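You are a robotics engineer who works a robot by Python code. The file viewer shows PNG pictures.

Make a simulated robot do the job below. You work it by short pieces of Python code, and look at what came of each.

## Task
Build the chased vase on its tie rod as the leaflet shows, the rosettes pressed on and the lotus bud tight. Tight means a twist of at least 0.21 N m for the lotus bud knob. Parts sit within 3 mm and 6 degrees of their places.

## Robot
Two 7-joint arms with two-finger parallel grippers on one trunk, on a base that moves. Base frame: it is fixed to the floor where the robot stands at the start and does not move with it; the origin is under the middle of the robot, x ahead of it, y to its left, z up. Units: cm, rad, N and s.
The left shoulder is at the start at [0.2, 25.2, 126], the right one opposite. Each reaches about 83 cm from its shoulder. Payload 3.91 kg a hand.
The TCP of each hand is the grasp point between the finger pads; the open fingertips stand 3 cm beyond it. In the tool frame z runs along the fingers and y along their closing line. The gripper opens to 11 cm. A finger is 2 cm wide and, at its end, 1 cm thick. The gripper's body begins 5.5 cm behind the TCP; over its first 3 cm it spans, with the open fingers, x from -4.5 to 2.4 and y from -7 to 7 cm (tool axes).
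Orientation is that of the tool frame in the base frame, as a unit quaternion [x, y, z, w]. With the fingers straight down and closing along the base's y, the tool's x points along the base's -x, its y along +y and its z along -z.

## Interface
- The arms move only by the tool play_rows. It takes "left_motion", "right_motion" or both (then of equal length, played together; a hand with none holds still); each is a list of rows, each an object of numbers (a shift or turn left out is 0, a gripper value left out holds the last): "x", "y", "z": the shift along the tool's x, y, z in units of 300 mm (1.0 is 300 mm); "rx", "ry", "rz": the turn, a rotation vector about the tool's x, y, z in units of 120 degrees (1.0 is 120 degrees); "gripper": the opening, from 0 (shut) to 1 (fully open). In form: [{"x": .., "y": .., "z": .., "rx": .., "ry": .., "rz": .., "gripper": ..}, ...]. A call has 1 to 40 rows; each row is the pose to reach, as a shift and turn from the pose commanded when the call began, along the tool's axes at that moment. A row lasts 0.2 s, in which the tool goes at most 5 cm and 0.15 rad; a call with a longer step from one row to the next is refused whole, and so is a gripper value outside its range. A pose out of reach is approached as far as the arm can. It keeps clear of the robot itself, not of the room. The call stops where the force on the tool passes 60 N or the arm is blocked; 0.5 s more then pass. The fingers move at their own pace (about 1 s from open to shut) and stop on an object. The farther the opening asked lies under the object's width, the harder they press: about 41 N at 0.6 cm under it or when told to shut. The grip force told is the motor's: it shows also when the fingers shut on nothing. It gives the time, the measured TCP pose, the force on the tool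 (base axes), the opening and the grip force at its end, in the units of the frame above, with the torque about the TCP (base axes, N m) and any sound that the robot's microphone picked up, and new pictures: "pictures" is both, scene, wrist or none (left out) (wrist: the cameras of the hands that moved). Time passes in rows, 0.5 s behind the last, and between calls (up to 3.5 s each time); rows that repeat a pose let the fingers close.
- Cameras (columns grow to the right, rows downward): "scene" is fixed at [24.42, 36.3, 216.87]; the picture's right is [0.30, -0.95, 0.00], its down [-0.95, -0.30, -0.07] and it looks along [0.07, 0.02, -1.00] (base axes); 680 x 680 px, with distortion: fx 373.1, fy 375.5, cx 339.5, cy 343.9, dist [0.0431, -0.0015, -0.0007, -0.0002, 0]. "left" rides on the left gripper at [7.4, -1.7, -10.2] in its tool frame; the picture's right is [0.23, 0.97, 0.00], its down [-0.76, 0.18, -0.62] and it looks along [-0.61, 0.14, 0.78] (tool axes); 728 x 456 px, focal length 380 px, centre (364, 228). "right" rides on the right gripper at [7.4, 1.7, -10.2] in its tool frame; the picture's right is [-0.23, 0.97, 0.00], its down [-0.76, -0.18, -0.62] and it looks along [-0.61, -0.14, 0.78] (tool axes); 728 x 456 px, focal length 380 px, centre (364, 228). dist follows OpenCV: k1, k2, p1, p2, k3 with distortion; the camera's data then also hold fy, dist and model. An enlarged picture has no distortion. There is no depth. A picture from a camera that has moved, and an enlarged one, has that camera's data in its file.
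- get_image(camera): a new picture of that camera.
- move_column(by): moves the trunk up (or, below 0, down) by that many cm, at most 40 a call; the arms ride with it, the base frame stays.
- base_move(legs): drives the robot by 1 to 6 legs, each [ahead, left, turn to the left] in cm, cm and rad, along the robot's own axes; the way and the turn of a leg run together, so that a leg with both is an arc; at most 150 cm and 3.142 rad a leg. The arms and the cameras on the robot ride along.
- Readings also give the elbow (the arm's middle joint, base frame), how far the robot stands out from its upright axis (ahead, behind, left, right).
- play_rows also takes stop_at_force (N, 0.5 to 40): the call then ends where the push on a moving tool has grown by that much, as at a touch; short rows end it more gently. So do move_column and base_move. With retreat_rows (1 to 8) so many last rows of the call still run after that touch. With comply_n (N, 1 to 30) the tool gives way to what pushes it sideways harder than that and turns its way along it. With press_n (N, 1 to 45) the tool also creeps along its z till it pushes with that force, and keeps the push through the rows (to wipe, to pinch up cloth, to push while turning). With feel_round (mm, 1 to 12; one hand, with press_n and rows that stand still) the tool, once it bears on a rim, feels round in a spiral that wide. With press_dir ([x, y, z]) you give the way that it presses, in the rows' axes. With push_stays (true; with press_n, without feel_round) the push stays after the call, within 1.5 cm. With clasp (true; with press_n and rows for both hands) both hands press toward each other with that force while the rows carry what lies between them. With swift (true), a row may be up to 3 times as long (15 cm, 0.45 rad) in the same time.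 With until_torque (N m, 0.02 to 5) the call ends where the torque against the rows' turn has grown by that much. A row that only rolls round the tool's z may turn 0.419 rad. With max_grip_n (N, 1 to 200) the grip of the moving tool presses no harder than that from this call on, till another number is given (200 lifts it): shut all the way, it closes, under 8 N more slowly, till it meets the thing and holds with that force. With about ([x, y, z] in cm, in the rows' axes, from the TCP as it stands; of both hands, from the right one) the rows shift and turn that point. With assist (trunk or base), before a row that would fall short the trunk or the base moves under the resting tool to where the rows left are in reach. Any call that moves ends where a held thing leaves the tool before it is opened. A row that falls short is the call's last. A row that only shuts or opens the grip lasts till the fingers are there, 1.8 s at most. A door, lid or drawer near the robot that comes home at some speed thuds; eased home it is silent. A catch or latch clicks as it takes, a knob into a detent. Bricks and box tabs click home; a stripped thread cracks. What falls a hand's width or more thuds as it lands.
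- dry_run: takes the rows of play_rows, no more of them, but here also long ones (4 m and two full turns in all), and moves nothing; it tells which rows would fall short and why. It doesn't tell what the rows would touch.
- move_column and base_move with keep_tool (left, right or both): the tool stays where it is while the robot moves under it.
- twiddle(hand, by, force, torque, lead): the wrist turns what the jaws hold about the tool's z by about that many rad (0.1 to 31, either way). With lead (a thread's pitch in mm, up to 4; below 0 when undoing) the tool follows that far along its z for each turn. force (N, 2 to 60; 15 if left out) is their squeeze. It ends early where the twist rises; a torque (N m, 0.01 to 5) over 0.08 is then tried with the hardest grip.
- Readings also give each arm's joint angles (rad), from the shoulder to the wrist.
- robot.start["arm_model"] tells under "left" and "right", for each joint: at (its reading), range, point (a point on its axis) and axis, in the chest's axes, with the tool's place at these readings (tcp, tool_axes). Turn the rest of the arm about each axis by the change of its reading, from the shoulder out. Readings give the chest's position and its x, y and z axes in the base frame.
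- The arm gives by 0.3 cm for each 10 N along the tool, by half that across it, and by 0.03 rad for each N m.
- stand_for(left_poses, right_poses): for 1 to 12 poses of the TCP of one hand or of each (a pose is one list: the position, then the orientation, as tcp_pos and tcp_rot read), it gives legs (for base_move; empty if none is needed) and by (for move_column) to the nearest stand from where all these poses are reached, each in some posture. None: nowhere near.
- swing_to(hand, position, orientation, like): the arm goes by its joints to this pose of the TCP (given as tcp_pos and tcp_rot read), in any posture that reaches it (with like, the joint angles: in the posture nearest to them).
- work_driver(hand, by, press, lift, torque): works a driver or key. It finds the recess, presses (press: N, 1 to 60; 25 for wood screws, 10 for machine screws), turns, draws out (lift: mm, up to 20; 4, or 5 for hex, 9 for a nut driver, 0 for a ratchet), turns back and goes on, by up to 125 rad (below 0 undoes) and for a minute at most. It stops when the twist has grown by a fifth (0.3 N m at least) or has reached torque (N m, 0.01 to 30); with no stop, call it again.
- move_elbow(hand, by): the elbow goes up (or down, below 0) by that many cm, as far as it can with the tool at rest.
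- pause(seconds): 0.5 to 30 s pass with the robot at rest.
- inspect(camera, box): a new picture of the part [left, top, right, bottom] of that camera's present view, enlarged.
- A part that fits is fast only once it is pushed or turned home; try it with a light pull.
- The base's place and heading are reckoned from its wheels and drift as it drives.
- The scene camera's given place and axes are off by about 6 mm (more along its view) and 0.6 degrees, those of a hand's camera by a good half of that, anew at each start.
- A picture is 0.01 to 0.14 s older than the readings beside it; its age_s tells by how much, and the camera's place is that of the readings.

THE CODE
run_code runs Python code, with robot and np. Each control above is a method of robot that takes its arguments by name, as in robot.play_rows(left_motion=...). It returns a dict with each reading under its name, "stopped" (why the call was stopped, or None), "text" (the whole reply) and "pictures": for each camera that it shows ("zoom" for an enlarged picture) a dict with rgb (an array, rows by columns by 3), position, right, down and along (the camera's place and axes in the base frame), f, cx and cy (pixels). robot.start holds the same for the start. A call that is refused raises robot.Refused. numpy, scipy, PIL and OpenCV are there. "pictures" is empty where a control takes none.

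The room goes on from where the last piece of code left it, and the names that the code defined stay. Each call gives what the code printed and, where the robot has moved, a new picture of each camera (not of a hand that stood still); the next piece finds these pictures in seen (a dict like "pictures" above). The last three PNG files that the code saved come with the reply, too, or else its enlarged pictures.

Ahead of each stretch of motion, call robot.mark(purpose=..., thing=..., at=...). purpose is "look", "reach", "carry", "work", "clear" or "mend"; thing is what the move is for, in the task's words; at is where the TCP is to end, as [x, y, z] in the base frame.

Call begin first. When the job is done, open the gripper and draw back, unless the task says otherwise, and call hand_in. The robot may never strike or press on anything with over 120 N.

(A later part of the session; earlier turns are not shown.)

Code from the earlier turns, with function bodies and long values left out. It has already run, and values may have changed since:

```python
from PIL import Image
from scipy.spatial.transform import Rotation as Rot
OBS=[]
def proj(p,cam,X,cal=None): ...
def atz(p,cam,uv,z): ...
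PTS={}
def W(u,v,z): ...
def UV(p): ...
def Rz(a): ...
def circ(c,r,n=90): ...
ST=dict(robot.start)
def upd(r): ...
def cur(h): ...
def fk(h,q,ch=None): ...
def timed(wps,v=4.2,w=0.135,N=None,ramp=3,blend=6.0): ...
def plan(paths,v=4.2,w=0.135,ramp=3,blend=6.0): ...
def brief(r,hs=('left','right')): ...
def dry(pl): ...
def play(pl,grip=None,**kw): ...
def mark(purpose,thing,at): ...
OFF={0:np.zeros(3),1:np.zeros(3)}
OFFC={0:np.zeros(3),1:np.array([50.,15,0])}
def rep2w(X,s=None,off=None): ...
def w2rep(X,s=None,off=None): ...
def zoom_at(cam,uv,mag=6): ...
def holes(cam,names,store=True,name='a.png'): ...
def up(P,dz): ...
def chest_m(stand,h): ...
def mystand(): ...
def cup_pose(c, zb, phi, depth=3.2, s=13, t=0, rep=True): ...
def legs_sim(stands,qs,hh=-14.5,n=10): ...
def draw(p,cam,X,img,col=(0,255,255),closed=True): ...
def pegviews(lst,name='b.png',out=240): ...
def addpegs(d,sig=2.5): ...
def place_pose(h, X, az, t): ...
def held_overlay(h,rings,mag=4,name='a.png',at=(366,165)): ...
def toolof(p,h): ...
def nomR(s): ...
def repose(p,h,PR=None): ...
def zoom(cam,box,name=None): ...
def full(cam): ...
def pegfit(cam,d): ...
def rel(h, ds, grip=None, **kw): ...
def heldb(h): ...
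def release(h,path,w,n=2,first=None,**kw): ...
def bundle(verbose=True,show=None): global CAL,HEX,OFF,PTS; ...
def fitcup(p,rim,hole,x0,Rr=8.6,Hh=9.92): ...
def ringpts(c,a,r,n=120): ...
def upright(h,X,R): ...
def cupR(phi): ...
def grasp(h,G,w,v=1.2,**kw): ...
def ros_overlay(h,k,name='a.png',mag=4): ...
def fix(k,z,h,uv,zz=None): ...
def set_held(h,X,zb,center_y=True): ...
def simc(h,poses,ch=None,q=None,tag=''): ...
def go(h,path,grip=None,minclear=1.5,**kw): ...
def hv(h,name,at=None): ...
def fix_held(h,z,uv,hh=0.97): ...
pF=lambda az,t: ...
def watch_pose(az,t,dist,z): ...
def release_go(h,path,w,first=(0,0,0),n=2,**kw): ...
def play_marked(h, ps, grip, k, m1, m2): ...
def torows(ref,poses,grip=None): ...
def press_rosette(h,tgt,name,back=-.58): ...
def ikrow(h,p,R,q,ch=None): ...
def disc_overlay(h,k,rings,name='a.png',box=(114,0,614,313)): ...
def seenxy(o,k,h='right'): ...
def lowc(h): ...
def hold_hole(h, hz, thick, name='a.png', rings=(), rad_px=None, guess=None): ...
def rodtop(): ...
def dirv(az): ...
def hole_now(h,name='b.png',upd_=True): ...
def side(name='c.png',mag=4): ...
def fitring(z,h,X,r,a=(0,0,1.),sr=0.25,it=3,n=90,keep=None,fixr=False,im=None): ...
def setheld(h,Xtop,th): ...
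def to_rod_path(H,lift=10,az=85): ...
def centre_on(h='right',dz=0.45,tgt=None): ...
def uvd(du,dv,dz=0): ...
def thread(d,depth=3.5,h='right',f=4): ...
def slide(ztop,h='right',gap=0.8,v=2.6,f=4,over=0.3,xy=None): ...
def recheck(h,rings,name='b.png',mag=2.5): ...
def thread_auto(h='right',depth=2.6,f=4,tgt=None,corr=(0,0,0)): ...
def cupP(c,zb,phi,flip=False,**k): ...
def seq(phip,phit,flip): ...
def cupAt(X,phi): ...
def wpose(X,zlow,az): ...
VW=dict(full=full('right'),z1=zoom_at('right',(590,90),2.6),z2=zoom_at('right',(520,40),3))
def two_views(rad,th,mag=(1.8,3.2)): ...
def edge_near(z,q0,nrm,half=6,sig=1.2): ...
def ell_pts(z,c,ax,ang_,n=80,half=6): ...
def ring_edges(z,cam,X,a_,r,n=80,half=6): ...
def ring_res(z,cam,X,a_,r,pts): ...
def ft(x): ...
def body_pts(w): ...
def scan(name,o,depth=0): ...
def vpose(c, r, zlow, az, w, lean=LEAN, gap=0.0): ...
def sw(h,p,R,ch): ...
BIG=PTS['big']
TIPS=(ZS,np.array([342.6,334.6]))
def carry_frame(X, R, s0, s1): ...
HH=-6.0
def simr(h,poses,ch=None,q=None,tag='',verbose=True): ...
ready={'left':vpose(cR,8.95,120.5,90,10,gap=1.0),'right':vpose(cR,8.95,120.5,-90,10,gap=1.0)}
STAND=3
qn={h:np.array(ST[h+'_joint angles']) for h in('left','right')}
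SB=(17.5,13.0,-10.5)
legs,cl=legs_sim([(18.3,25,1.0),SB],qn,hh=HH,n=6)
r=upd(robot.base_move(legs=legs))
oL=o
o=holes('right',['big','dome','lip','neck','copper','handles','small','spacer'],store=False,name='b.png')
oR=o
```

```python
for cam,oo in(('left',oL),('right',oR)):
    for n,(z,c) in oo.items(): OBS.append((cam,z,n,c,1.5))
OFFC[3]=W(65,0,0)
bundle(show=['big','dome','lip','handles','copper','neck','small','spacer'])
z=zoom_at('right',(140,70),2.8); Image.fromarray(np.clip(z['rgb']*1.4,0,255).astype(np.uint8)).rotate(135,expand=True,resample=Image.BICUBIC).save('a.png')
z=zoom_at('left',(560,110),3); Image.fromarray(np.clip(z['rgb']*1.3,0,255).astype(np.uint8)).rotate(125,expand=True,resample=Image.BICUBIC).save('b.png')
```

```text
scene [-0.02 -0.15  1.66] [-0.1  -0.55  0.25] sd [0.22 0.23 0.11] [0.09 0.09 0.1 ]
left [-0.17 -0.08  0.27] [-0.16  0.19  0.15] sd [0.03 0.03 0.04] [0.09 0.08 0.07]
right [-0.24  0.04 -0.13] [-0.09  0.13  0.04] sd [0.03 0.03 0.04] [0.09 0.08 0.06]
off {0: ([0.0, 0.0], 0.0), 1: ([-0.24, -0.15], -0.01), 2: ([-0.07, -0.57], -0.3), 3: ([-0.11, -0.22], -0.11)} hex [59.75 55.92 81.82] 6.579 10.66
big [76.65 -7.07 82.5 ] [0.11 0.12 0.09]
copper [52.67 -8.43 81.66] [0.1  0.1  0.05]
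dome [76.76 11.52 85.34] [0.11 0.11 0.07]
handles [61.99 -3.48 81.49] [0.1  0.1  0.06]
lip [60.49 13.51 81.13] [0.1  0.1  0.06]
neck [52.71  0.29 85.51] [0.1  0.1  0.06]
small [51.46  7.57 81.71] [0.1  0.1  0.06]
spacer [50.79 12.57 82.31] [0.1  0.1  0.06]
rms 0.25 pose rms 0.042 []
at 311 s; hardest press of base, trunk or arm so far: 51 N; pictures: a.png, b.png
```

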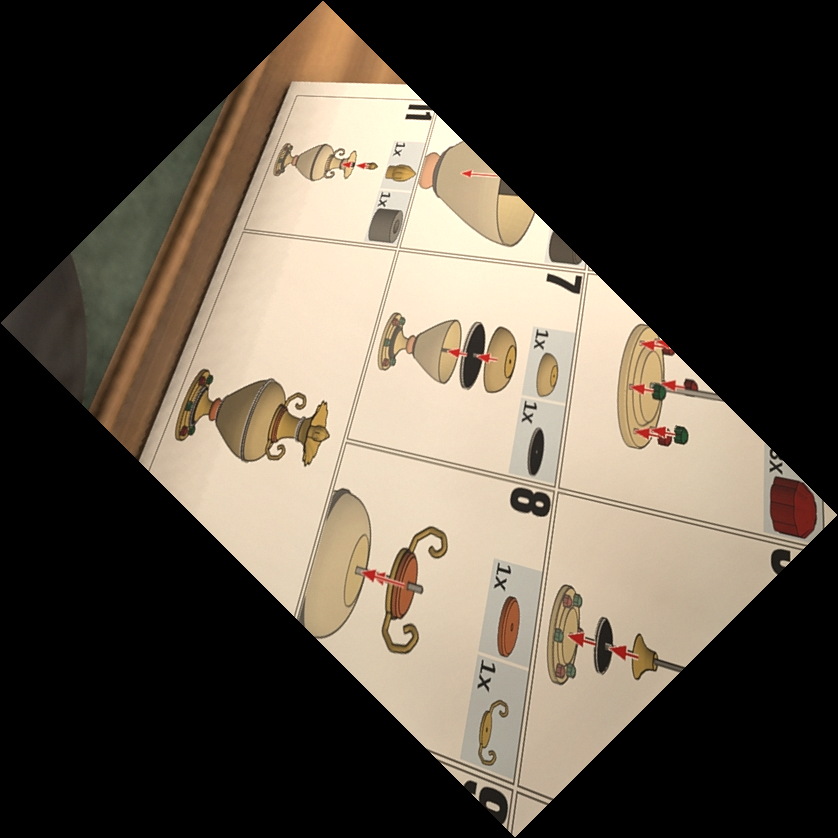

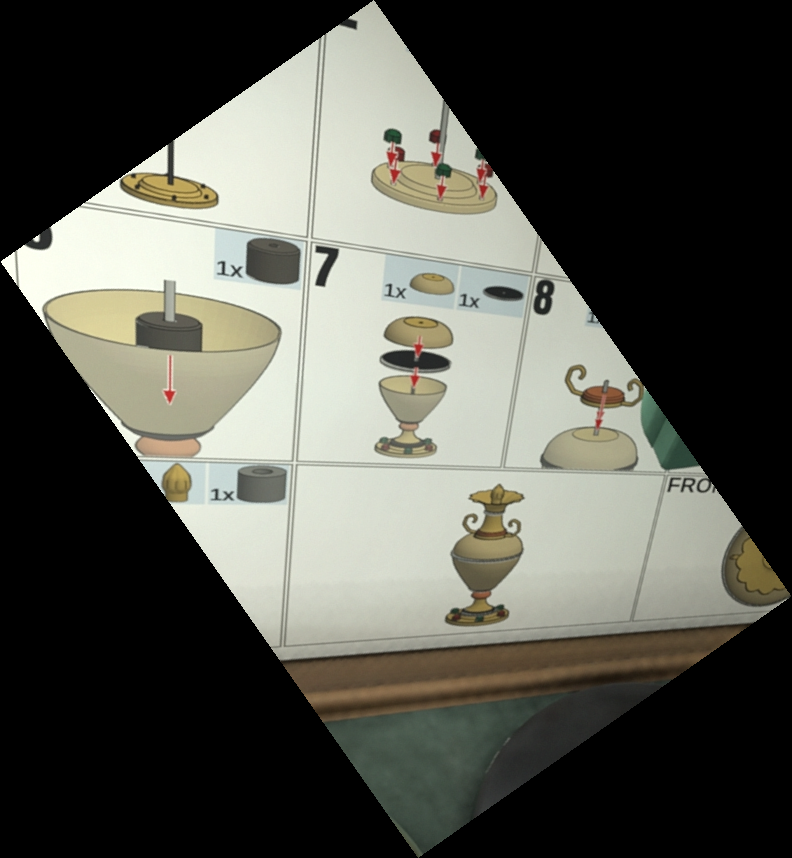

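```python
BIG=PTS['big']; DOME=PTS['dome']
z=VW['z1']; im=np.clip(z['rgb'].astype(float)**0.75*5.0,0,255).astype(np.uint8)
Bc=w2rep(BIG,2)
for zz_,col in((80.8,(0,255,255)),(81.5,(255,0,0))): draw(z,'right',circ(Bc*[1,1,0]+[0,0,zz_],8.95),im,col)
Dc=w2rep(DOME,2)
for zz_,rr_,col in((80.8,8.55,(0,255,255)),(82.0,8.3,(255,0,0))): draw(z,'right',circ(Dc*[1,1,0]+[0,0,zz_],rr_),im,col)
Image.fromarray(im[228:,:]).resize((1456,456),Image.BICUBIC).save('a.png')
f=full('left'); z=zoom_at('left',proj(f,'left',w2rep(BIG)),3); im=np.clip(z['rgb'].astype(float)**0.75*5.0,0,255).astype(np.uint8)
X,r_,q=fitring(z,'left',w2rep(BIG)*[1,1,0]+[0,0,81.5],8.95,sr=0.3,im=im,n=120); print(UV(X),r_,q,UV(w2rep(BIG))); Image.fromarray(im).save('b.png')
f=full('right'); z=zoom_at('right',proj(f,'right',w2rep(DOME)-[0,0,2]),3); im=np.clip(z['rgb'].astype(float)**0.85*2.4,0,255).astype(np.uint8)
X,r_,q=fitring(z,'right',w2rep(DOME)*[1,1,0]+[0,0,81.0],8.55,sr=0.3,im=im,n=120); print(UV(X),r_,q,UV(w2rep(DOME))); Image.fromarray(im).save('c.png')
```

```text
[76.96 -7.26 81.5 ] 9.03913385403852 0.425 [76.81 -6.85 82.5 ]
[76.9  11.96 81.  ] 8.60806323595432 0.30833333333333335 [76.89 11.74 85.34]
at 311 s; hardest press of base, trunk or arm so far: 51 N; pictures: a.png, b.png, c.png
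```

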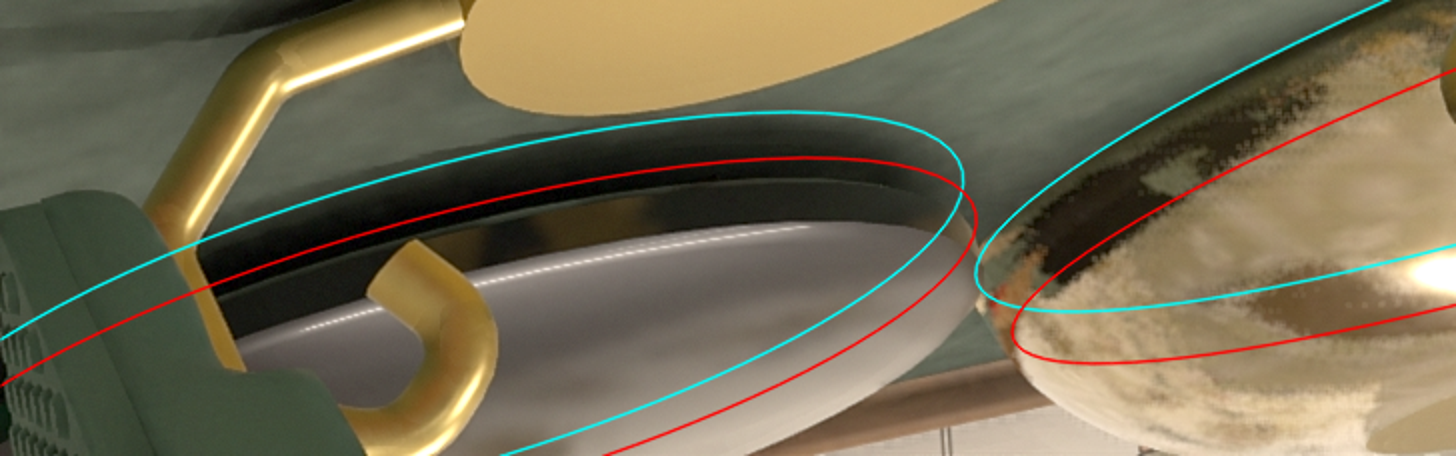

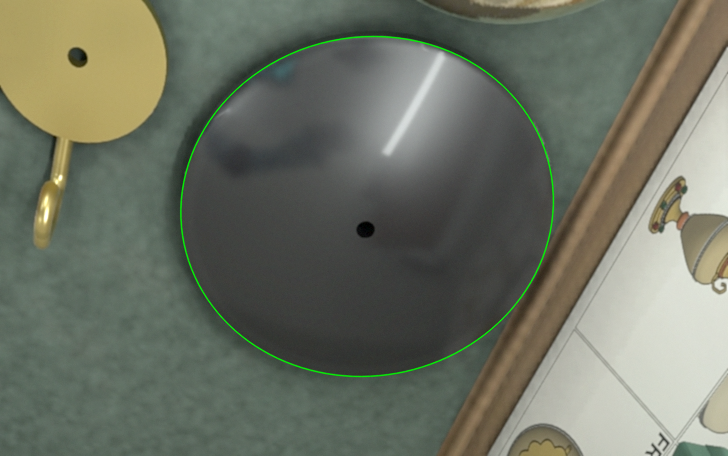

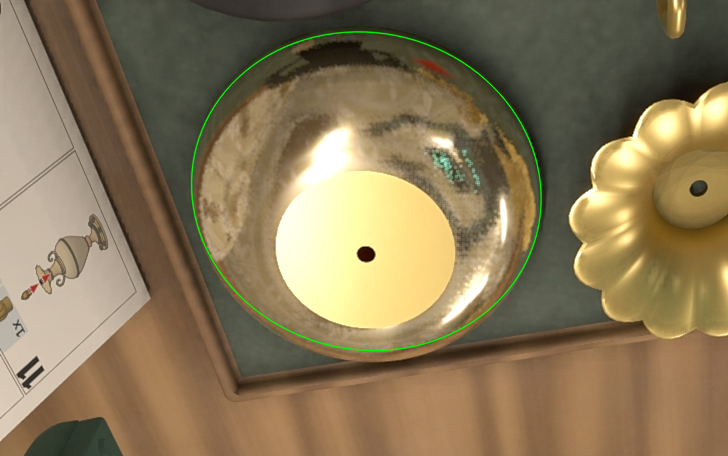

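```python
AZH={'left':90,'right':-90}
def vrep(c,r,zlow,az,w,**k):
    p,R=vpose(c,r,zlow,az,w,**k); return w2rep(p),Rz(-OFF[STAND][2])@R
GB={h:vrep(BIG,8.92,81.05,AZH[h],10,gap=0.7) for h in AZH}
paths={h:[(GB[h][0]+uvd(0,5,17),GB[h][1]),up(GB[h],8),up(GB[h],3.5)] for h in AZH}
pl=plan(paths,v=4.0); 
for h in pl: simc(h,pl[h]+[GB[h]])
d=dry(pl); assert 'every row' in d['text']
mark('reach','large black disc',GB['right'][0])
r=play(pl)
for h,nm in(('left','a.png'),('right','b.png')):
    f=full(h); im=np.clip(f['rgb'].astype(float)**0.75*5.0,0,255).astype(np.uint8); C=w2rep(BIG)
    draw(f,h,circ(C,8.92),im); draw(f,h,circ(C,0.445),im); Image.fromarray(im).save(nm)
```

```text
left err 0.01 clear 9.3 end 18.7 margin 0.2 q [ 1.62  0.03 -1.56  0.8   1.46 -1.22 -0.62] elbow [ 57.55  29.17 109.81] min v 29.2 min z 109.8
 right err 0.01 clear 62.0 end 69.6 margin 0.27 q [ 1.72  0.26 -1.79  0.69 -1.31  1.21  1.76] elbow [ 47.79 -24.23 112.32] min v -27.1 min z 112.3
every row is in reach
t 313.8 stopped: None
  left uvz [76.76  2.69 87.8 ] F [0.3, 0.7, 0.8] M [0.03, -0.02, 0.02] w 10.0 g 0.1 elbow [ 58.23  30.25 111.45] q [1.67, 0.072, -1.532, 0.894, 1.457, -1.279, -0.574]
  right uvz [ 77.07 -16.35  87.54] F [-0.5, 1.1, -0.6] M [-0.04, 0.04, 0.03] w 10.01 g 0.1 elbow [ 47.63 -25.58 114.16] q [1.772, 0.298, -1.761, 0.777, -1.33, 1.257, 1.815]
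  > left joints allow a turn about the tool's z of: [2.443, -3.491]
  > right joints allow a turn about the tool's z of: [1.222, -4.712]
  > hardest press of base, trunk or arm so far: 51 N
  > stops so far: 2
at 314 s; hardest press of base, trunk or arm so far: 51 N; pictures: scene, right, left, a.png, b.png
```

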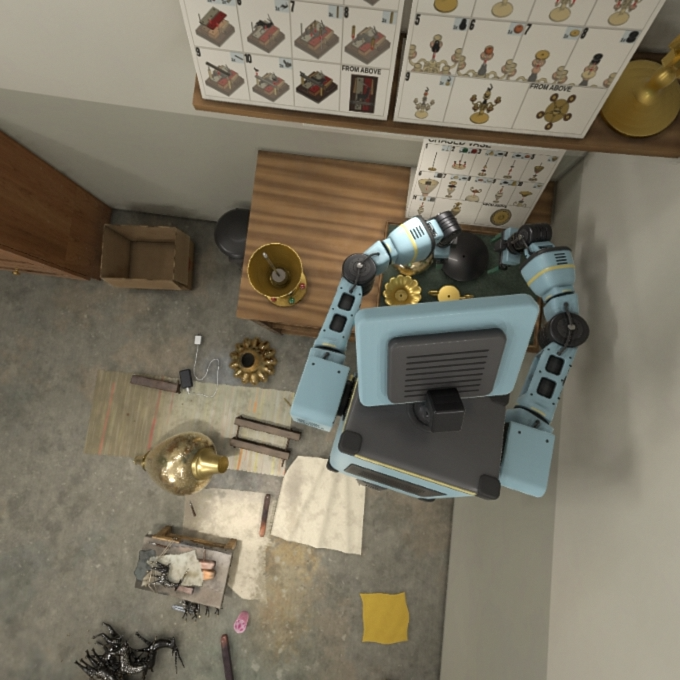

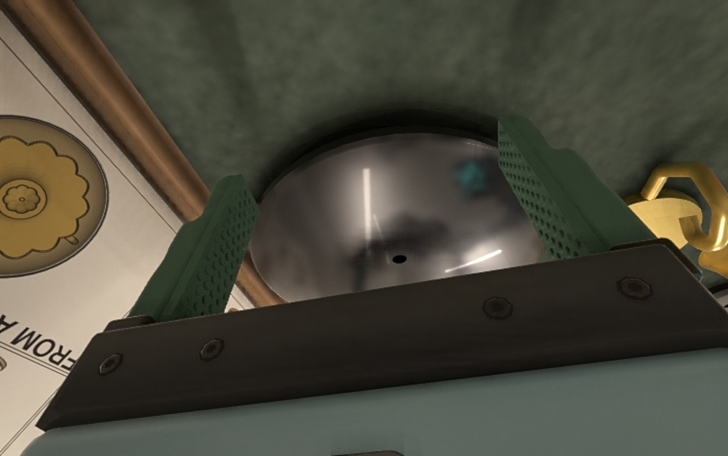

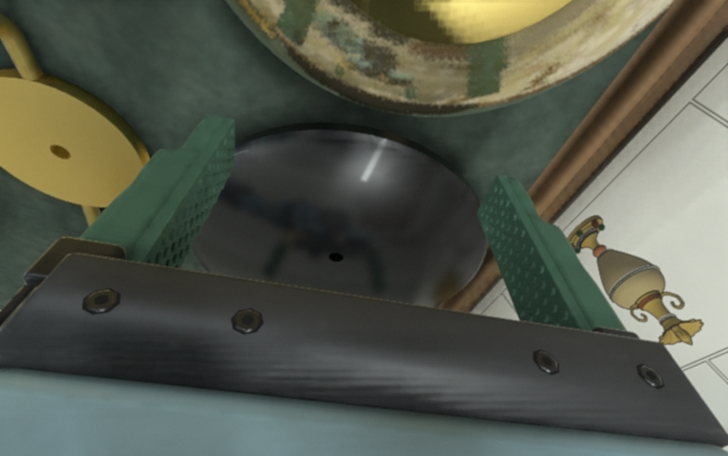

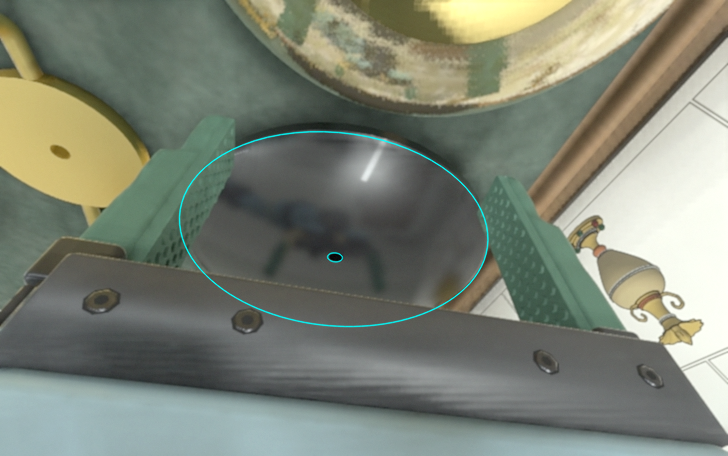

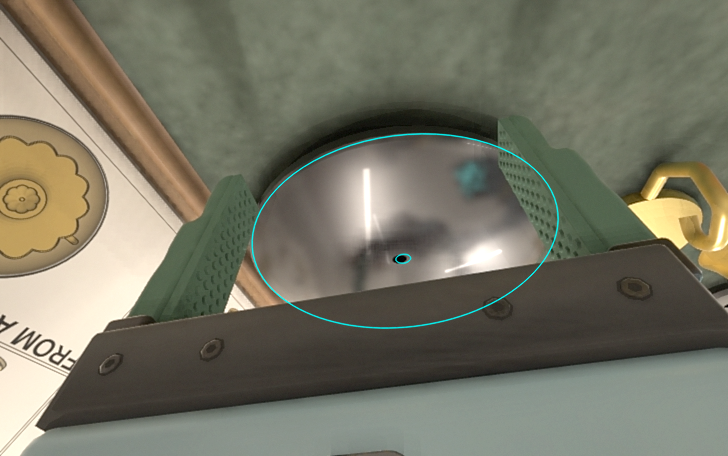

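```python
z=zoom_at('right',(55,200),2.4); Image.fromarray(np.clip(z['rgb']*1.4,0,255).astype(np.uint8)).save('a.png'); VW['above']=z
def skew(v): return np.array([[0,-v[2],v[1]],[v[2],0,-v[0]],[-v[1],v[0],0]])
SP,SR=0.09,0.005
CMD={}
def cmd_reset(h): P,R=cur(h); CMD[h]=dict(P=P.copy(),R=R.copy(),C=np.diag([SP**2]*3+[SR**2]*3))
def cmd_move(h,P,R):
    c=CMD[h]; F=np.eye(6); F[:3,3:]=-skew(P-c['P']); c['C']=F@c['C']@F.T+np.diag([0.01**2]*3+[1e-8]*3); c['P']=np.array(P,float); c['R']=R.copy()
def cmd_see(h,sp=SP,sr=SR):
    c=CMD[h]; P,R=cur(h); y=np.r_[P-c['P'],Rot.from_matrix(R@c['R'].T).as_rotvec()]
    K=c['C']@np.linalg.inv(c['C']+np.diag([sp**2]*3+[sr**2]*3)); x=K@y
    c['P']=c['P']+x[:3]; c['R']=Rot.from_rotvec(x[3:]).as_matrix()@c['R']; c['C']=(np.eye(6)-K)@c['C']; return y,x
starts={'left':W(68.83,11.82,123.76),'right':W(70.02,-7.9,123.74)}
for h in AZH:
    CMD[h]=dict(P=starts[h],R=np.eye(3),C=np.diag([SP**2]*3+[SR**2]*3)); cmd_move(h,*pl[h][-1]); y,x=cmd_see(h)
    print(h,'miss',UV(y[:3]),np.degrees(UV(y[3:])),'est',UV(x[:3]),np.degrees(UV(x[3:])))
def play2(pl,grip=None,see=True,**kw):
    grip=grip or {}; N=len(next(iter(pl.values()))); nc=-(-N//40); cuts=[round(N*i/nc) for i in range(nc+1)]
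    for a,b in zip(cuts,cuts[1:]):
        args={}
        for h,p in pl.items():
            g=grip.get(h); g=g[a:b] if np.ndim(g) else g
            args[h+'_motion']=torows((CMD[h]['P'],CMD[h]['R']),p[a:b],g)
        r=upd(robot.play_rows(**args,**kw))
        for h,p in pl.items(): cmd_move(h,*p[b-1])
        if r['stopped']: break
    brief(r,tuple(pl))
    for h in pl:
        P,R=cur(h); print('  miss',h,UV(P-CMD[h]['P']),np.degrees(UV(Rot.from_matrix(R@CMD[h]['R'].T).as_rotvec())))
        if r['stopped']: CMD[h]['C'][:3,:3]+=np.eye(3)*25
        if see: cmd_see(h)
    return r
def plan2(paths,v=4.2,w=0.135,ramp=3,blend=6.0):
    full_={h:[(CMD[h]['P'],CMD[h]['R'])]+list(p) for h,p in paths.items()}
    N=max(len(timed(p,v,w,None,ramp,blend)) for p in full_.values())
    return {h:timed(p,v,w,N,ramp,blend) for h,p in full_.items()}
SEEN={}
for h in AZH:
    o=holes(h,['big'],store=False,name='b.png'); z,c=o['big']; SEEN[h]=atz(z,h,c,82.5); print(h,UV(SEEN[h]),UV(w2rep(BIG)))
```

```text
left miss [-0.03 -0.06  0.12] [-0.2  -0.11 -0.11] est [-0.01 -0.07  0.07] [-0.11 -0.03 -0.06]
right miss [ 0.24  0.1  -0.14] [-0.14 -0.02 -0.05] est [ 0.18  0.07 -0.06] [ 0.06 -0.17  0.04]
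left [76.9  -6.85 82.5 ] [76.81 -6.85 82.5 ]
right [77.02 -6.83 82.5 ] [76.81 -6.85 82.5 ]
at 314 s; hardest press of base, trunk or arm so far: 51 N; pictures: a.png, b.png
```

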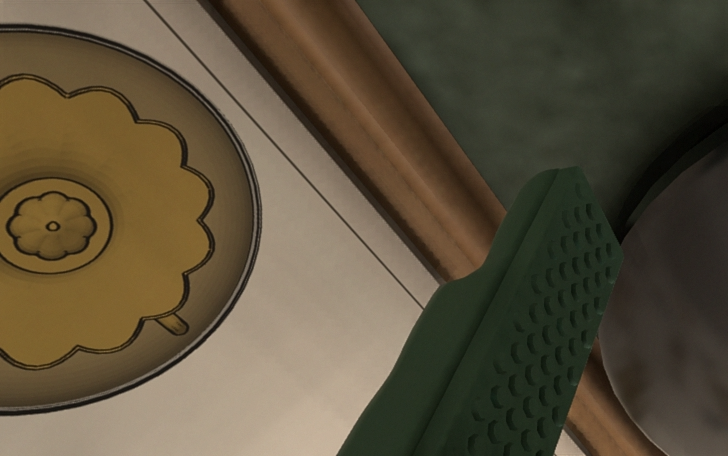

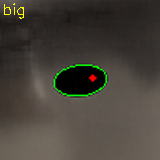

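```python
GB0={h:vrep(rep2w(SEEN[h]),8.92,81.08,AZH[h],10,gap=0.55) for h in AZH}
GB1={h:vrep(rep2w(SEEN[h]),8.92,81.08,AZH[h],10,gap=0.0) for h in AZH}
pl=plan2({h:[GB0[h],GB1[h]] for h in AZH},v=1.0,ramp=2,blend=0.5)
d=dry(pl); assert 'every row' in d['text']
r=play2(pl,stop_at_force=8)
print([lowc(h) for h in AZH])
```

```text
every row is in reach
t 316.0 stopped: None
  left uvz [76.9   2.09 84.15] F [-0.5, -0.3, 0.2] M [-0.02, 0.03, -0.02] w 10.0 g 0.0 elbow [ 57.63  28.08 109.49] q [1.616, 0.0, -1.534, 0.749, 1.436, -1.236, -0.646]
  right uvz [ 76.89 -15.88  84.14] F [0.2, 0.9, 0.7] M [0.03, 0.0, 0.0] w 10.01 g 0.1 elbow [ 47.86 -23.83 112.15] q [1.712, 0.251, -1.763, 0.693, -1.337, 1.218, 1.778]
  > left joints allow a turn about the tool's z of: [2.269, -3.665]
  > right joints allow a turn about the tool's z of: [1.222, -4.712]
  > hardest press of base, trunk or arm so far: 51 N
  > stops so far: 2
  miss left [ 0.02  0.04 -0.06] [ 0.31  0.   -0.13]
  miss right [-0.15 -0.15 -0.07] [-0.14 -0.02 -0.05]
[np.float64(81.0244904859074), np.float64(81.01310306489123)]
at 316 s; hardest press of base, trunk or arm so far: 51 N; pictures: scene, right, left
```

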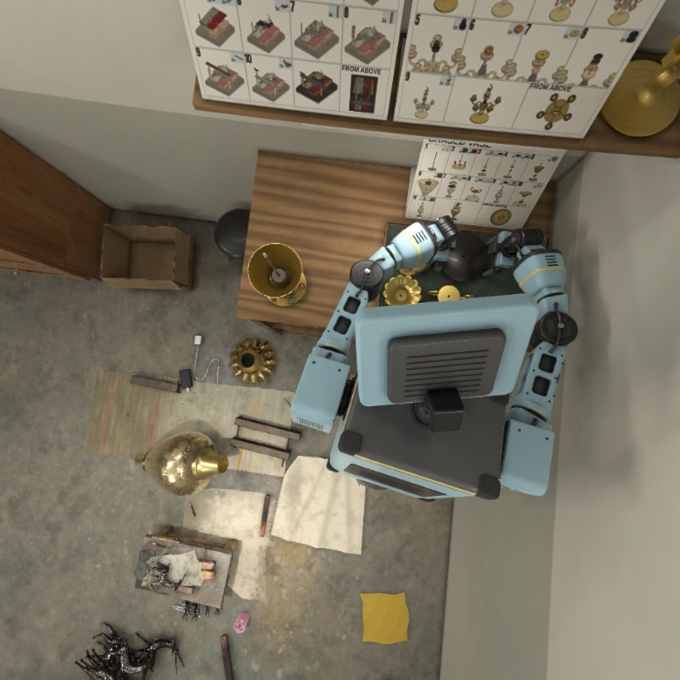

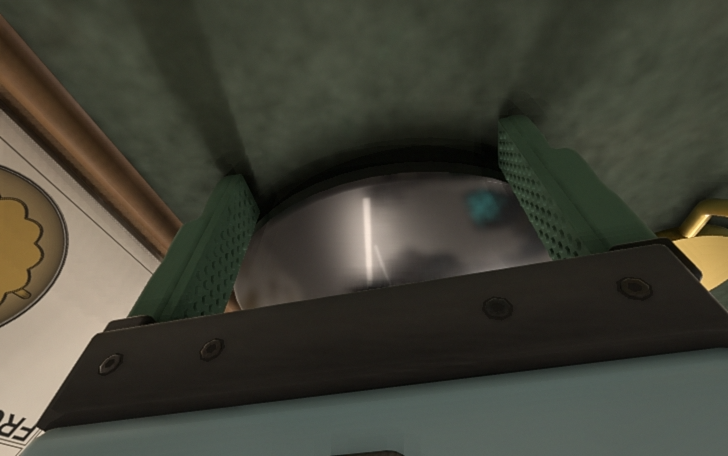

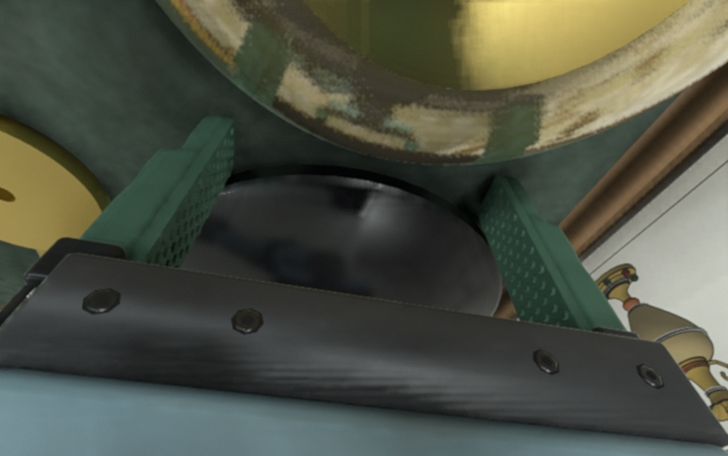

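```python
def about_pt(X): P,R=cur('right'); return [float(k) for k in (np.array(X)-P)@R]
Cmid=(SEEN['left']+SEEN['right'])/2-[0,0,0.5]
mark('work','large black disc',cur('right')[0])
still=[dict(x=0.,y=0.,z=0.)]*5
r=upd(robot.play_rows(left_motion=still,right_motion=still,clasp=True,press_n=16,about=about_pt(Cmid))); brief(r)
print(np.linalg.norm(cur('left')[0]-cur('right')[0]))
```

```text
t 317.2 stopped: None
  left uvz [77.1   1.65 84.17] F [-5.7, 15.4, 1.2] M [0.3, 0.17, -0.29] w 10.02 g 1.3 elbow [ 56.53  26.63 110.  ] q [1.618, -0.045, -1.531, 0.674, 1.436, -1.253, -0.679]
  right uvz [ 77.13 -15.58  84.22] F [3.2, -16.0, 1.0] M [-0.35, -0.14, 0.23] w 10.08 g 1.3 elbow [ 48.08 -23.57 112.48] q [1.717, 0.239, -1.772, 0.691, -1.354, 1.218, 1.799]
  > left joints allow a turn about the tool's z of: [2.269, -3.665]
  > right joints allow a turn about the tool's z of: [1.222, -4.712]
  > hardest press of base, trunk or arm so far: 51 N
  > stops so far: 2
17.22984039392124
at 317 s; hardest press of base, trunk or arm so far: 51 N; pictures: scene, left
```

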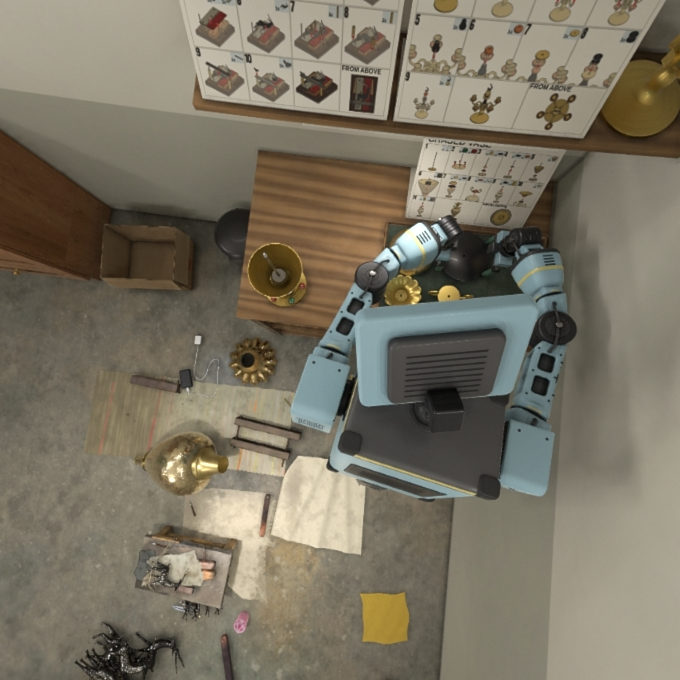

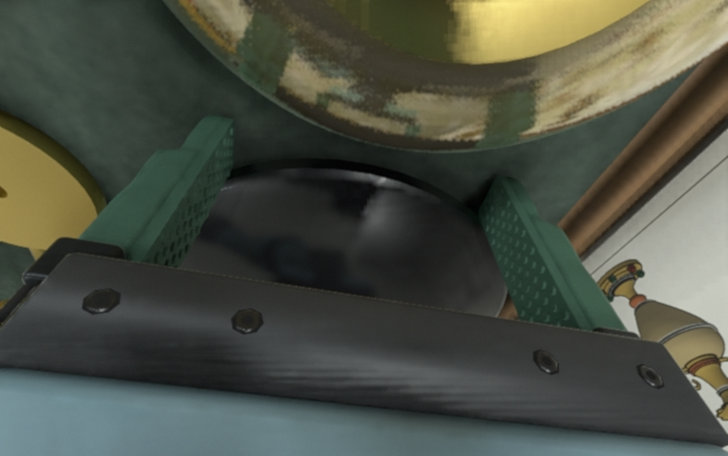

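```python
def pair_rows(ds,rots=None,c=None):
    # the same world shift (and turn) of the disc's middle, in each hand's own commanded axes
    out={}
    for h in AZH:
        R=CMD[h]['R']; rows=[]
        for i,d_ in enumerate(ds):
            s_=R.T@np.array(d_,float)/30; rv=np.zeros(3) if rots is None else R.T@np.array(rots[i],float)/np.radians(120)
            rows.append(dict(x=float(s_[0]),y=float(s_[1]),z=float(s_[2]),rx=float(rv[0]),ry=float(rv[1]),rz=float(rv[2])))
        out[h+'_motion']=rows
    return out
def mid(): return (cur('left')[0]+cur('right')[0])/2
def pair_go(ds,rots=None,F=16,**kw):
    m0={h:cur(h)[0] for h in AZH}
    r=upd(robot.play_rows(**pair_rows(ds,rots),clasp=True,press_n=F,about=about_pt(mid()+PAIR['off']),**kw))
    if rots is not None:
        for h in AZH: CMD[h]['R']=Rot.from_rotvec(rots[-1]).as_matrix()@CMD[h]['R']
    brief(r); print('  moved',[UV(cur(h)[0]-m0[h]).round(2).tolist() for h in AZH],'apart',np.linalg.norm(cur('left')[0]-cur('right')[0]).round(2),'sumF',np.array(ST['left_ft_force'])+ST['right_ft_force']); return r
def line(pts,v=3.0,ramp=3,blend=6.0): return [p for p,_ in timed([(np.zeros(3),np.eye(3))]+[(np.array(p,float),np.eye(3)) for p in pts],v=v,ramp=ramp,blend=blend)]
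def rimfit(h,C,r_,a=(0,0,1.),half=5,name=None,arc=42):
    f=full(h); P,R=cur(h); z=zoom_at(h,(364,190),2.2); C=np.array(C,float); a=np.array(a,float)
    pts=ring_edges(z,h,C,a,r_,n=240,half=half); dirh=(P-C)*[1,1,0]; dirh/=np.linalg.norm(dirh); keep=[]
    for p in pts:
        X=atz(z,h,p,C[2]); d_=(X-C)*[1,1,0]; d_/=np.linalg.norm(d_); loc=(X-P)@R
        if d_@dirh>np.cos(np.radians(arc)) and abs(loc[1])<4.3: keep.append(p)
    return z,np.array(keep)
PAIR=dict(off=(SEEN['left']+SEEN['right'])/2-[0,0,0.9]-mid(),top=82.5-mid()[2]); PAIR['off'][:2]=0
REF={h:full(h) for h in AZH}
mark('carry','large black disc',cur('right')[0]+uvd(-4.9,9.8,38))
r=pair_go(line([[0,0,4]],v=1.5,ramp=2))
ims=[]
for h in AZH:
    a_=REF[h]['rgb'][120:300,170:560]; b_=full(h)['rgb'][120:300,170:560]; ims.append(np.hstack([a_,b_]))
Image.fromarray(np.clip(np.vstack(ims).astype(float)**0.75*5,0,255).astype(np.uint8)).resize((1560,720),Image.BICUBIC).save('a.png')
```

```text
t 318.7 stopped: None
  left uvz [77.01  1.7  88.15] F [-4.2, 14.7, -2.0] M [0.4, 0.16, -0.37] w 10.03 g 1.8 elbow [ 57.76  27.71 111.52] q [1.672, -0.002, -1.506, 0.782, 1.435, -1.323, -0.618]
  right uvz [ 76.96 -15.53  88.24] F [4.6, -15.0, -1.2] M [-0.41, -0.17, 0.14] w 10.09 g 2.0 elbow [ 48.04 -25.25 114.46] q [1.785, 0.291, -1.766, 0.803, -1.353, 1.264, 1.862]
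  > left joints allow a turn about the tool's z of: [2.269, -3.665]
  > right joints allow a turn about the tool's z of: [1.222, -4.887]
  > hardest press of base, trunk or arm so far: 51 N
  > stops so far: 2
  moved [[-0.09, 0.06, 3.98], [-0.17, 0.05, 4.02]] apart 17.23 sumF [ 0.4 -0.3 -3.2]
at 319 s; hardest press of base, trunk or arm so far: 51 N; pictures: scene, right, left, a.png
```

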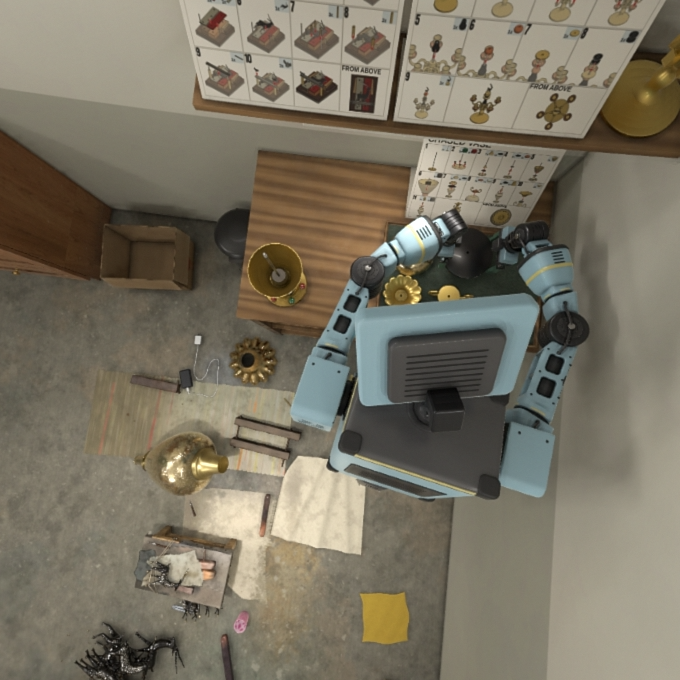

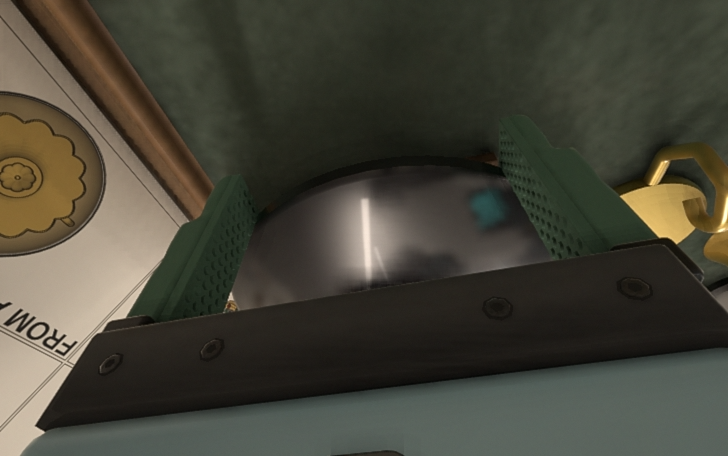

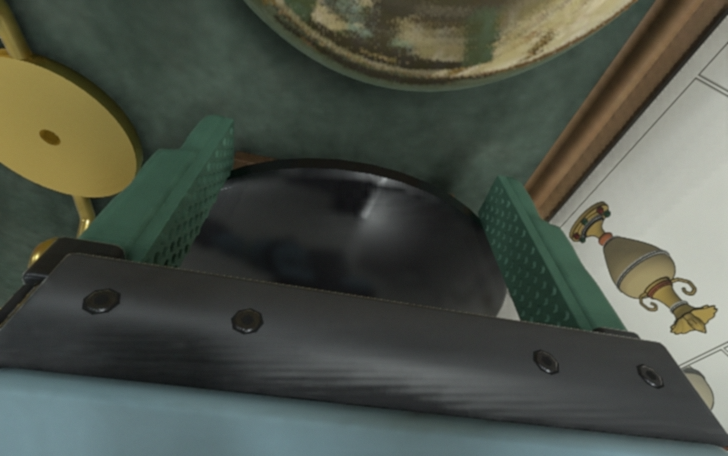

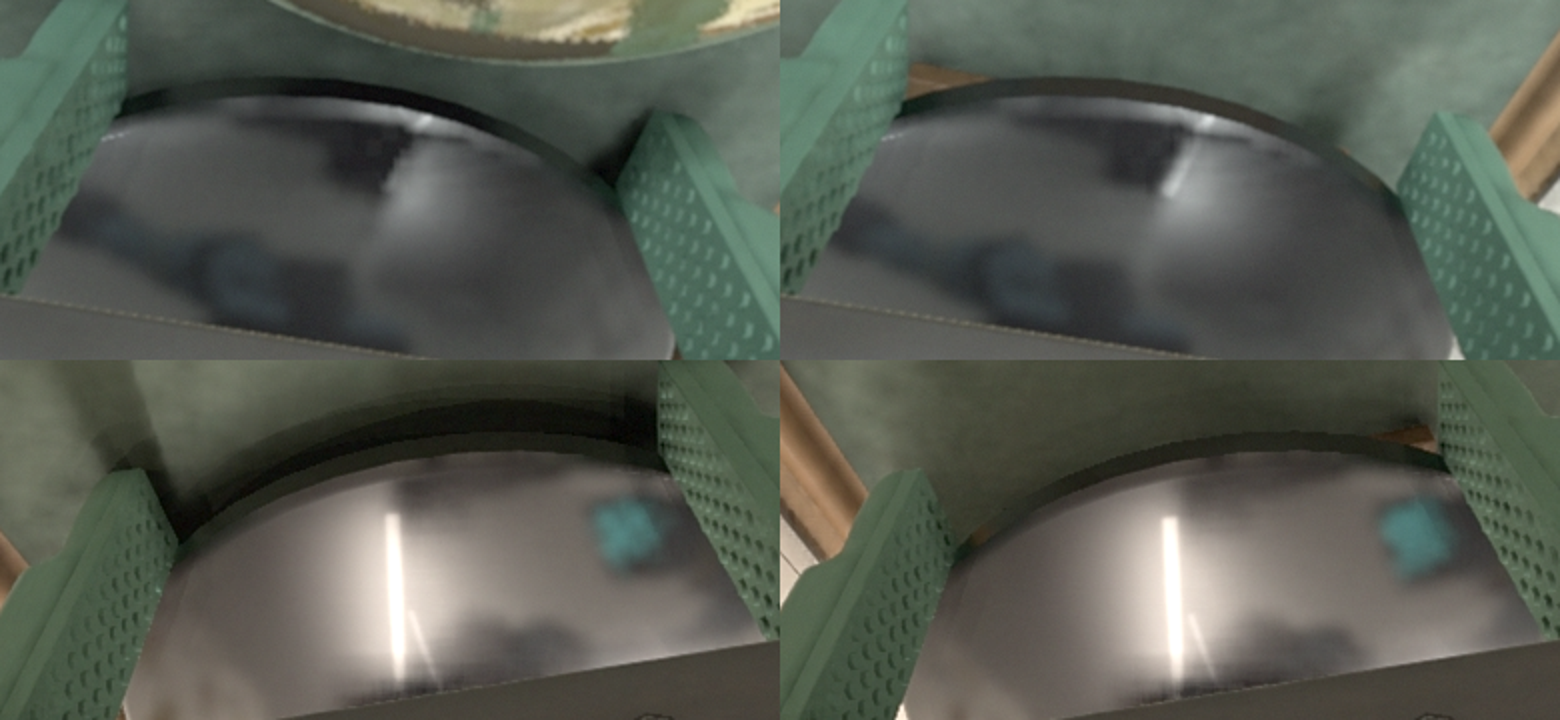

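```python
STH=(16.0,22.0,37.8)
S3=mystand(); RODR=w2rep(W(59.74,56.0,0))
cT=carry_frame(RODR,np.eye(3),STH,S3)[0]; print(UV(cT))
ztop=mid()[2]+PAIR['top']; D=(cT-mid())*[1,1,0]+[0,0,120.6-ztop]; print(UV(D))
ds=line([D*[0.12,0.12,0]+[0,0,4],D*[0.8,0.8,0.55],D],v=3.0)
for h in AZH:
    P,R=cur(h); simc(h,[(P+d_,R) for d_ in ds]); simr(h,[(P+d_,R) for d_ in ds])
d=robot.dry_run(**pair_rows(ds)); print(d['text'],len(ds))
assert 'every row' in d['text']
r=pair_go(ds)
qn={h:np.array(ST[h+'_joint angles']) for h in AZH}
legs,cl=legs_sim([STH],qn,hh=HH,n=14); print(legs,cl)
```

```text
[72.19  3.    0.  ]
[-4.79  9.91 34.1 ]
 left err 0.01 clear 9.1 end 12.3 margin 0.14 q [ 2.16  0.32 -1.27  1.25  1.74 -1.86 -0.38] elbow [ 58.71  38.86 128.14] min v 28.3 min z 111.8
 left R err 0.01 clear 9.1 margin 0.22 q [ 2.25  0.34 -1.42  1.25  1.86 -1.77 -0.4 ] elbow [ 57.98  39.51 130.37] min v 28.3
 right err 0.0 clear 59.5 end 59.7 margin 0.27 q [ 2.32  0.23 -1.61  0.99 -1.15  1.74  2.21] elbow [ 46.31 -22.98 132.4 ] min v -27.5 min z 114.9
 right R err 0.0 clear 59.5 margin 0.29 q [ 2.35  0.23 -1.66  0.99 -1.1   1.72  2.2 ] elbow [ 46.07 -22.9  132.99] min v -27.5
every row is in reach 16
t 322.3 stopped: None
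  left uvz [ 72.39  11.62 122.34] F [-2.8, 15.3, -0.8] M [0.4, 0.04, -0.2] w 10.03 g 1.9 elbow [ 58.83  38.57 126.78] q [2.114, 0.312, -1.185, 1.257, 1.679, -1.906, -0.37]
  right uvz [ 72.34  -5.79 122.13] F [3.7, -14.7, -1.1] M [-0.43, -0.08, 0.18] w 10.08 g 1.4 elbow [ 46.41 -22.86 131.94] q [2.307, 0.232, -1.58, 0.986, -1.164, 1.752, 2.21]
  > left joints allow a turn about the tool's z of: [2.618, -3.316]
  > right joints allow a turn about the tool's z of: [0.873, -5.236]
  > hardest press of base, trunk or arm so far: 51 N
  > stops so far: 2
  moved [[-4.61, 9.92, 34.19], [-4.62, 9.75, 33.89]] apart 17.41 sumF [ 0.9  0.6 -1.9]
[[0.6606665313028339, 9.440259148880692, 0.8427393579652555]] [[ 9.3  7.   5.5  4.8  5.3  6.3  7.4  8.6  9.8  8.7  6.1  5.7  6.4  8.7]
 [56.4 52.7 49.1 45.4 41.7 38.  34.2 30.5 26.8 23.2 19.7 16.1 12.4  8.6]]
at 322 s; hardest press of base, trunk or arm so far: 51 N; pictures: scene, right, left
```

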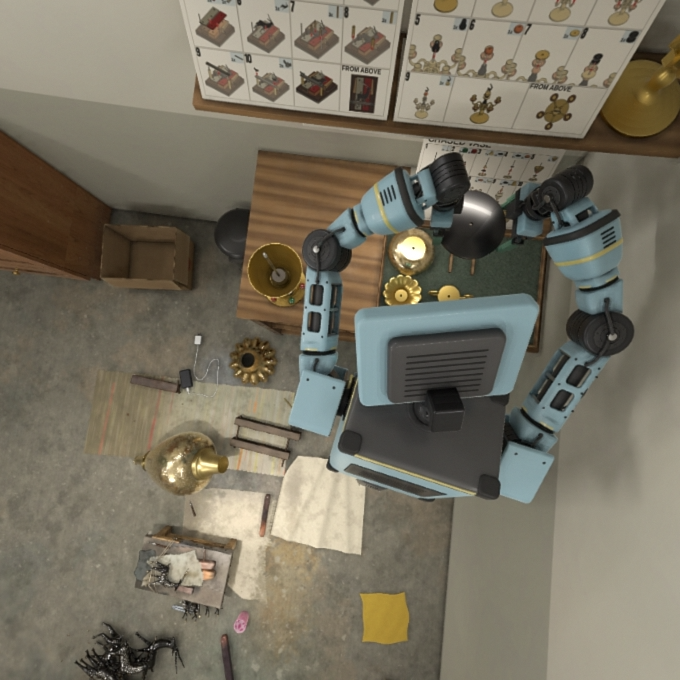

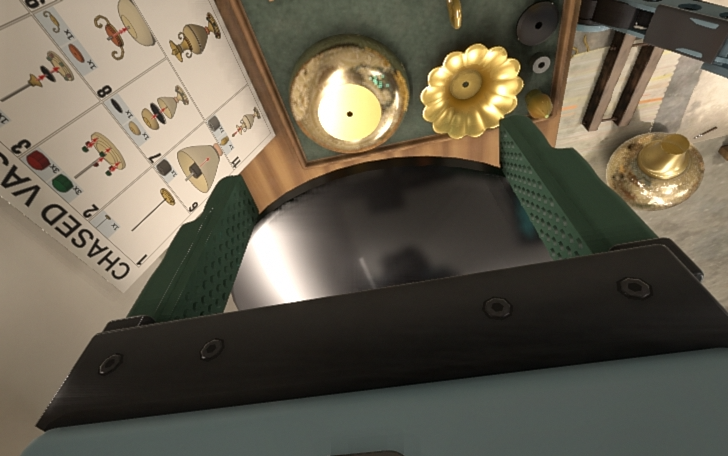

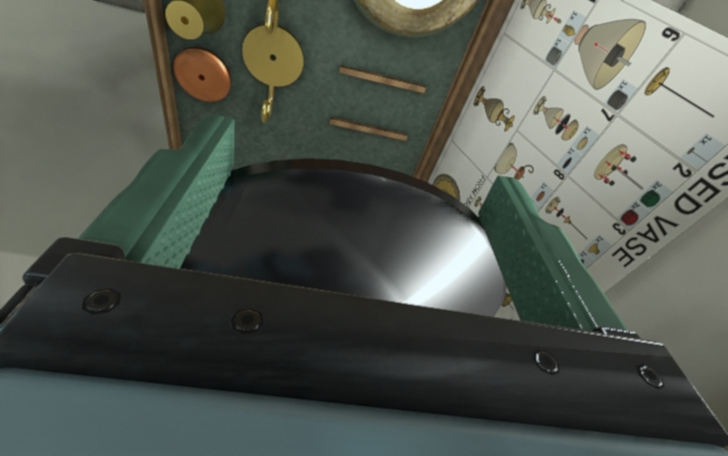

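```python
mark('carry','large black disc',carry_frame(*cur('right'),S3,STH)[0])
hd0=ST['robot x, y, heading'][2]
r=upd(robot.base_move(legs=legs)); brief(r); print(mystand())
dh=ST['robot x, y, heading'][2]-hd0
for h in AZH: CMD[h]['R']=Rz(dh)@CMD[h]['R']
STAND=4; OFF[4]=OFF[3].copy(); OFFC[4]=OFFC[3].copy()
print(UV(mid()),'apart',np.linalg.norm(cur('left')[0]-cur('right')[0]).round(2))
def scene_zoom():
    z0=TIPS[0]; fs=full('scene'); return zoom_at('scene',proj(fs,'scene',rep2w(W(59.73,56.66,116.49),2)),6)
z=scene_zoom(); print(z['cx']-TIPS[0]['cx'],z['cy']-TIPS[0]['cy'])
Image.fromarray(np.clip(z['rgb'].astype(float)**0.75*5,0,255).astype(np.uint8)).save('a.png')
```

```text
t 333.3 stopped: None
  left uvz [ 52.81  62.73 122.31] F [-13.6, 7.3, -1.0] M [0.26, 0.29, -0.21] w 10.03 g 1.7 elbow [ 23.8   70.02 127.01] q [2.112, 0.312, -1.185, 1.257, 1.679, -1.906, -0.37]
  right uvz [ 65.85  51.44 122.21] F [14.1, -7.9, -2.1] M [-0.25, -0.31, 0.25] w 10.08 g 1.6 elbow [ 62.03  20.68 131.91] q [2.307, 0.23, -1.58, 0.983, -1.164, 1.754, 2.206]
  > hardest press of base, trunk or arm so far: 51 N
  > stops so far: 2
(np.float64(15.693764246502388), np.float64(22.21215351502873), np.float64(38.61707460173771))
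[ 59.33  57.08 122.26] apart 17.25
0.0 0.0
at 333 s; hardest press of base, trunk or arm so far: 51 N; pictures: scene, right, left, a.png
```

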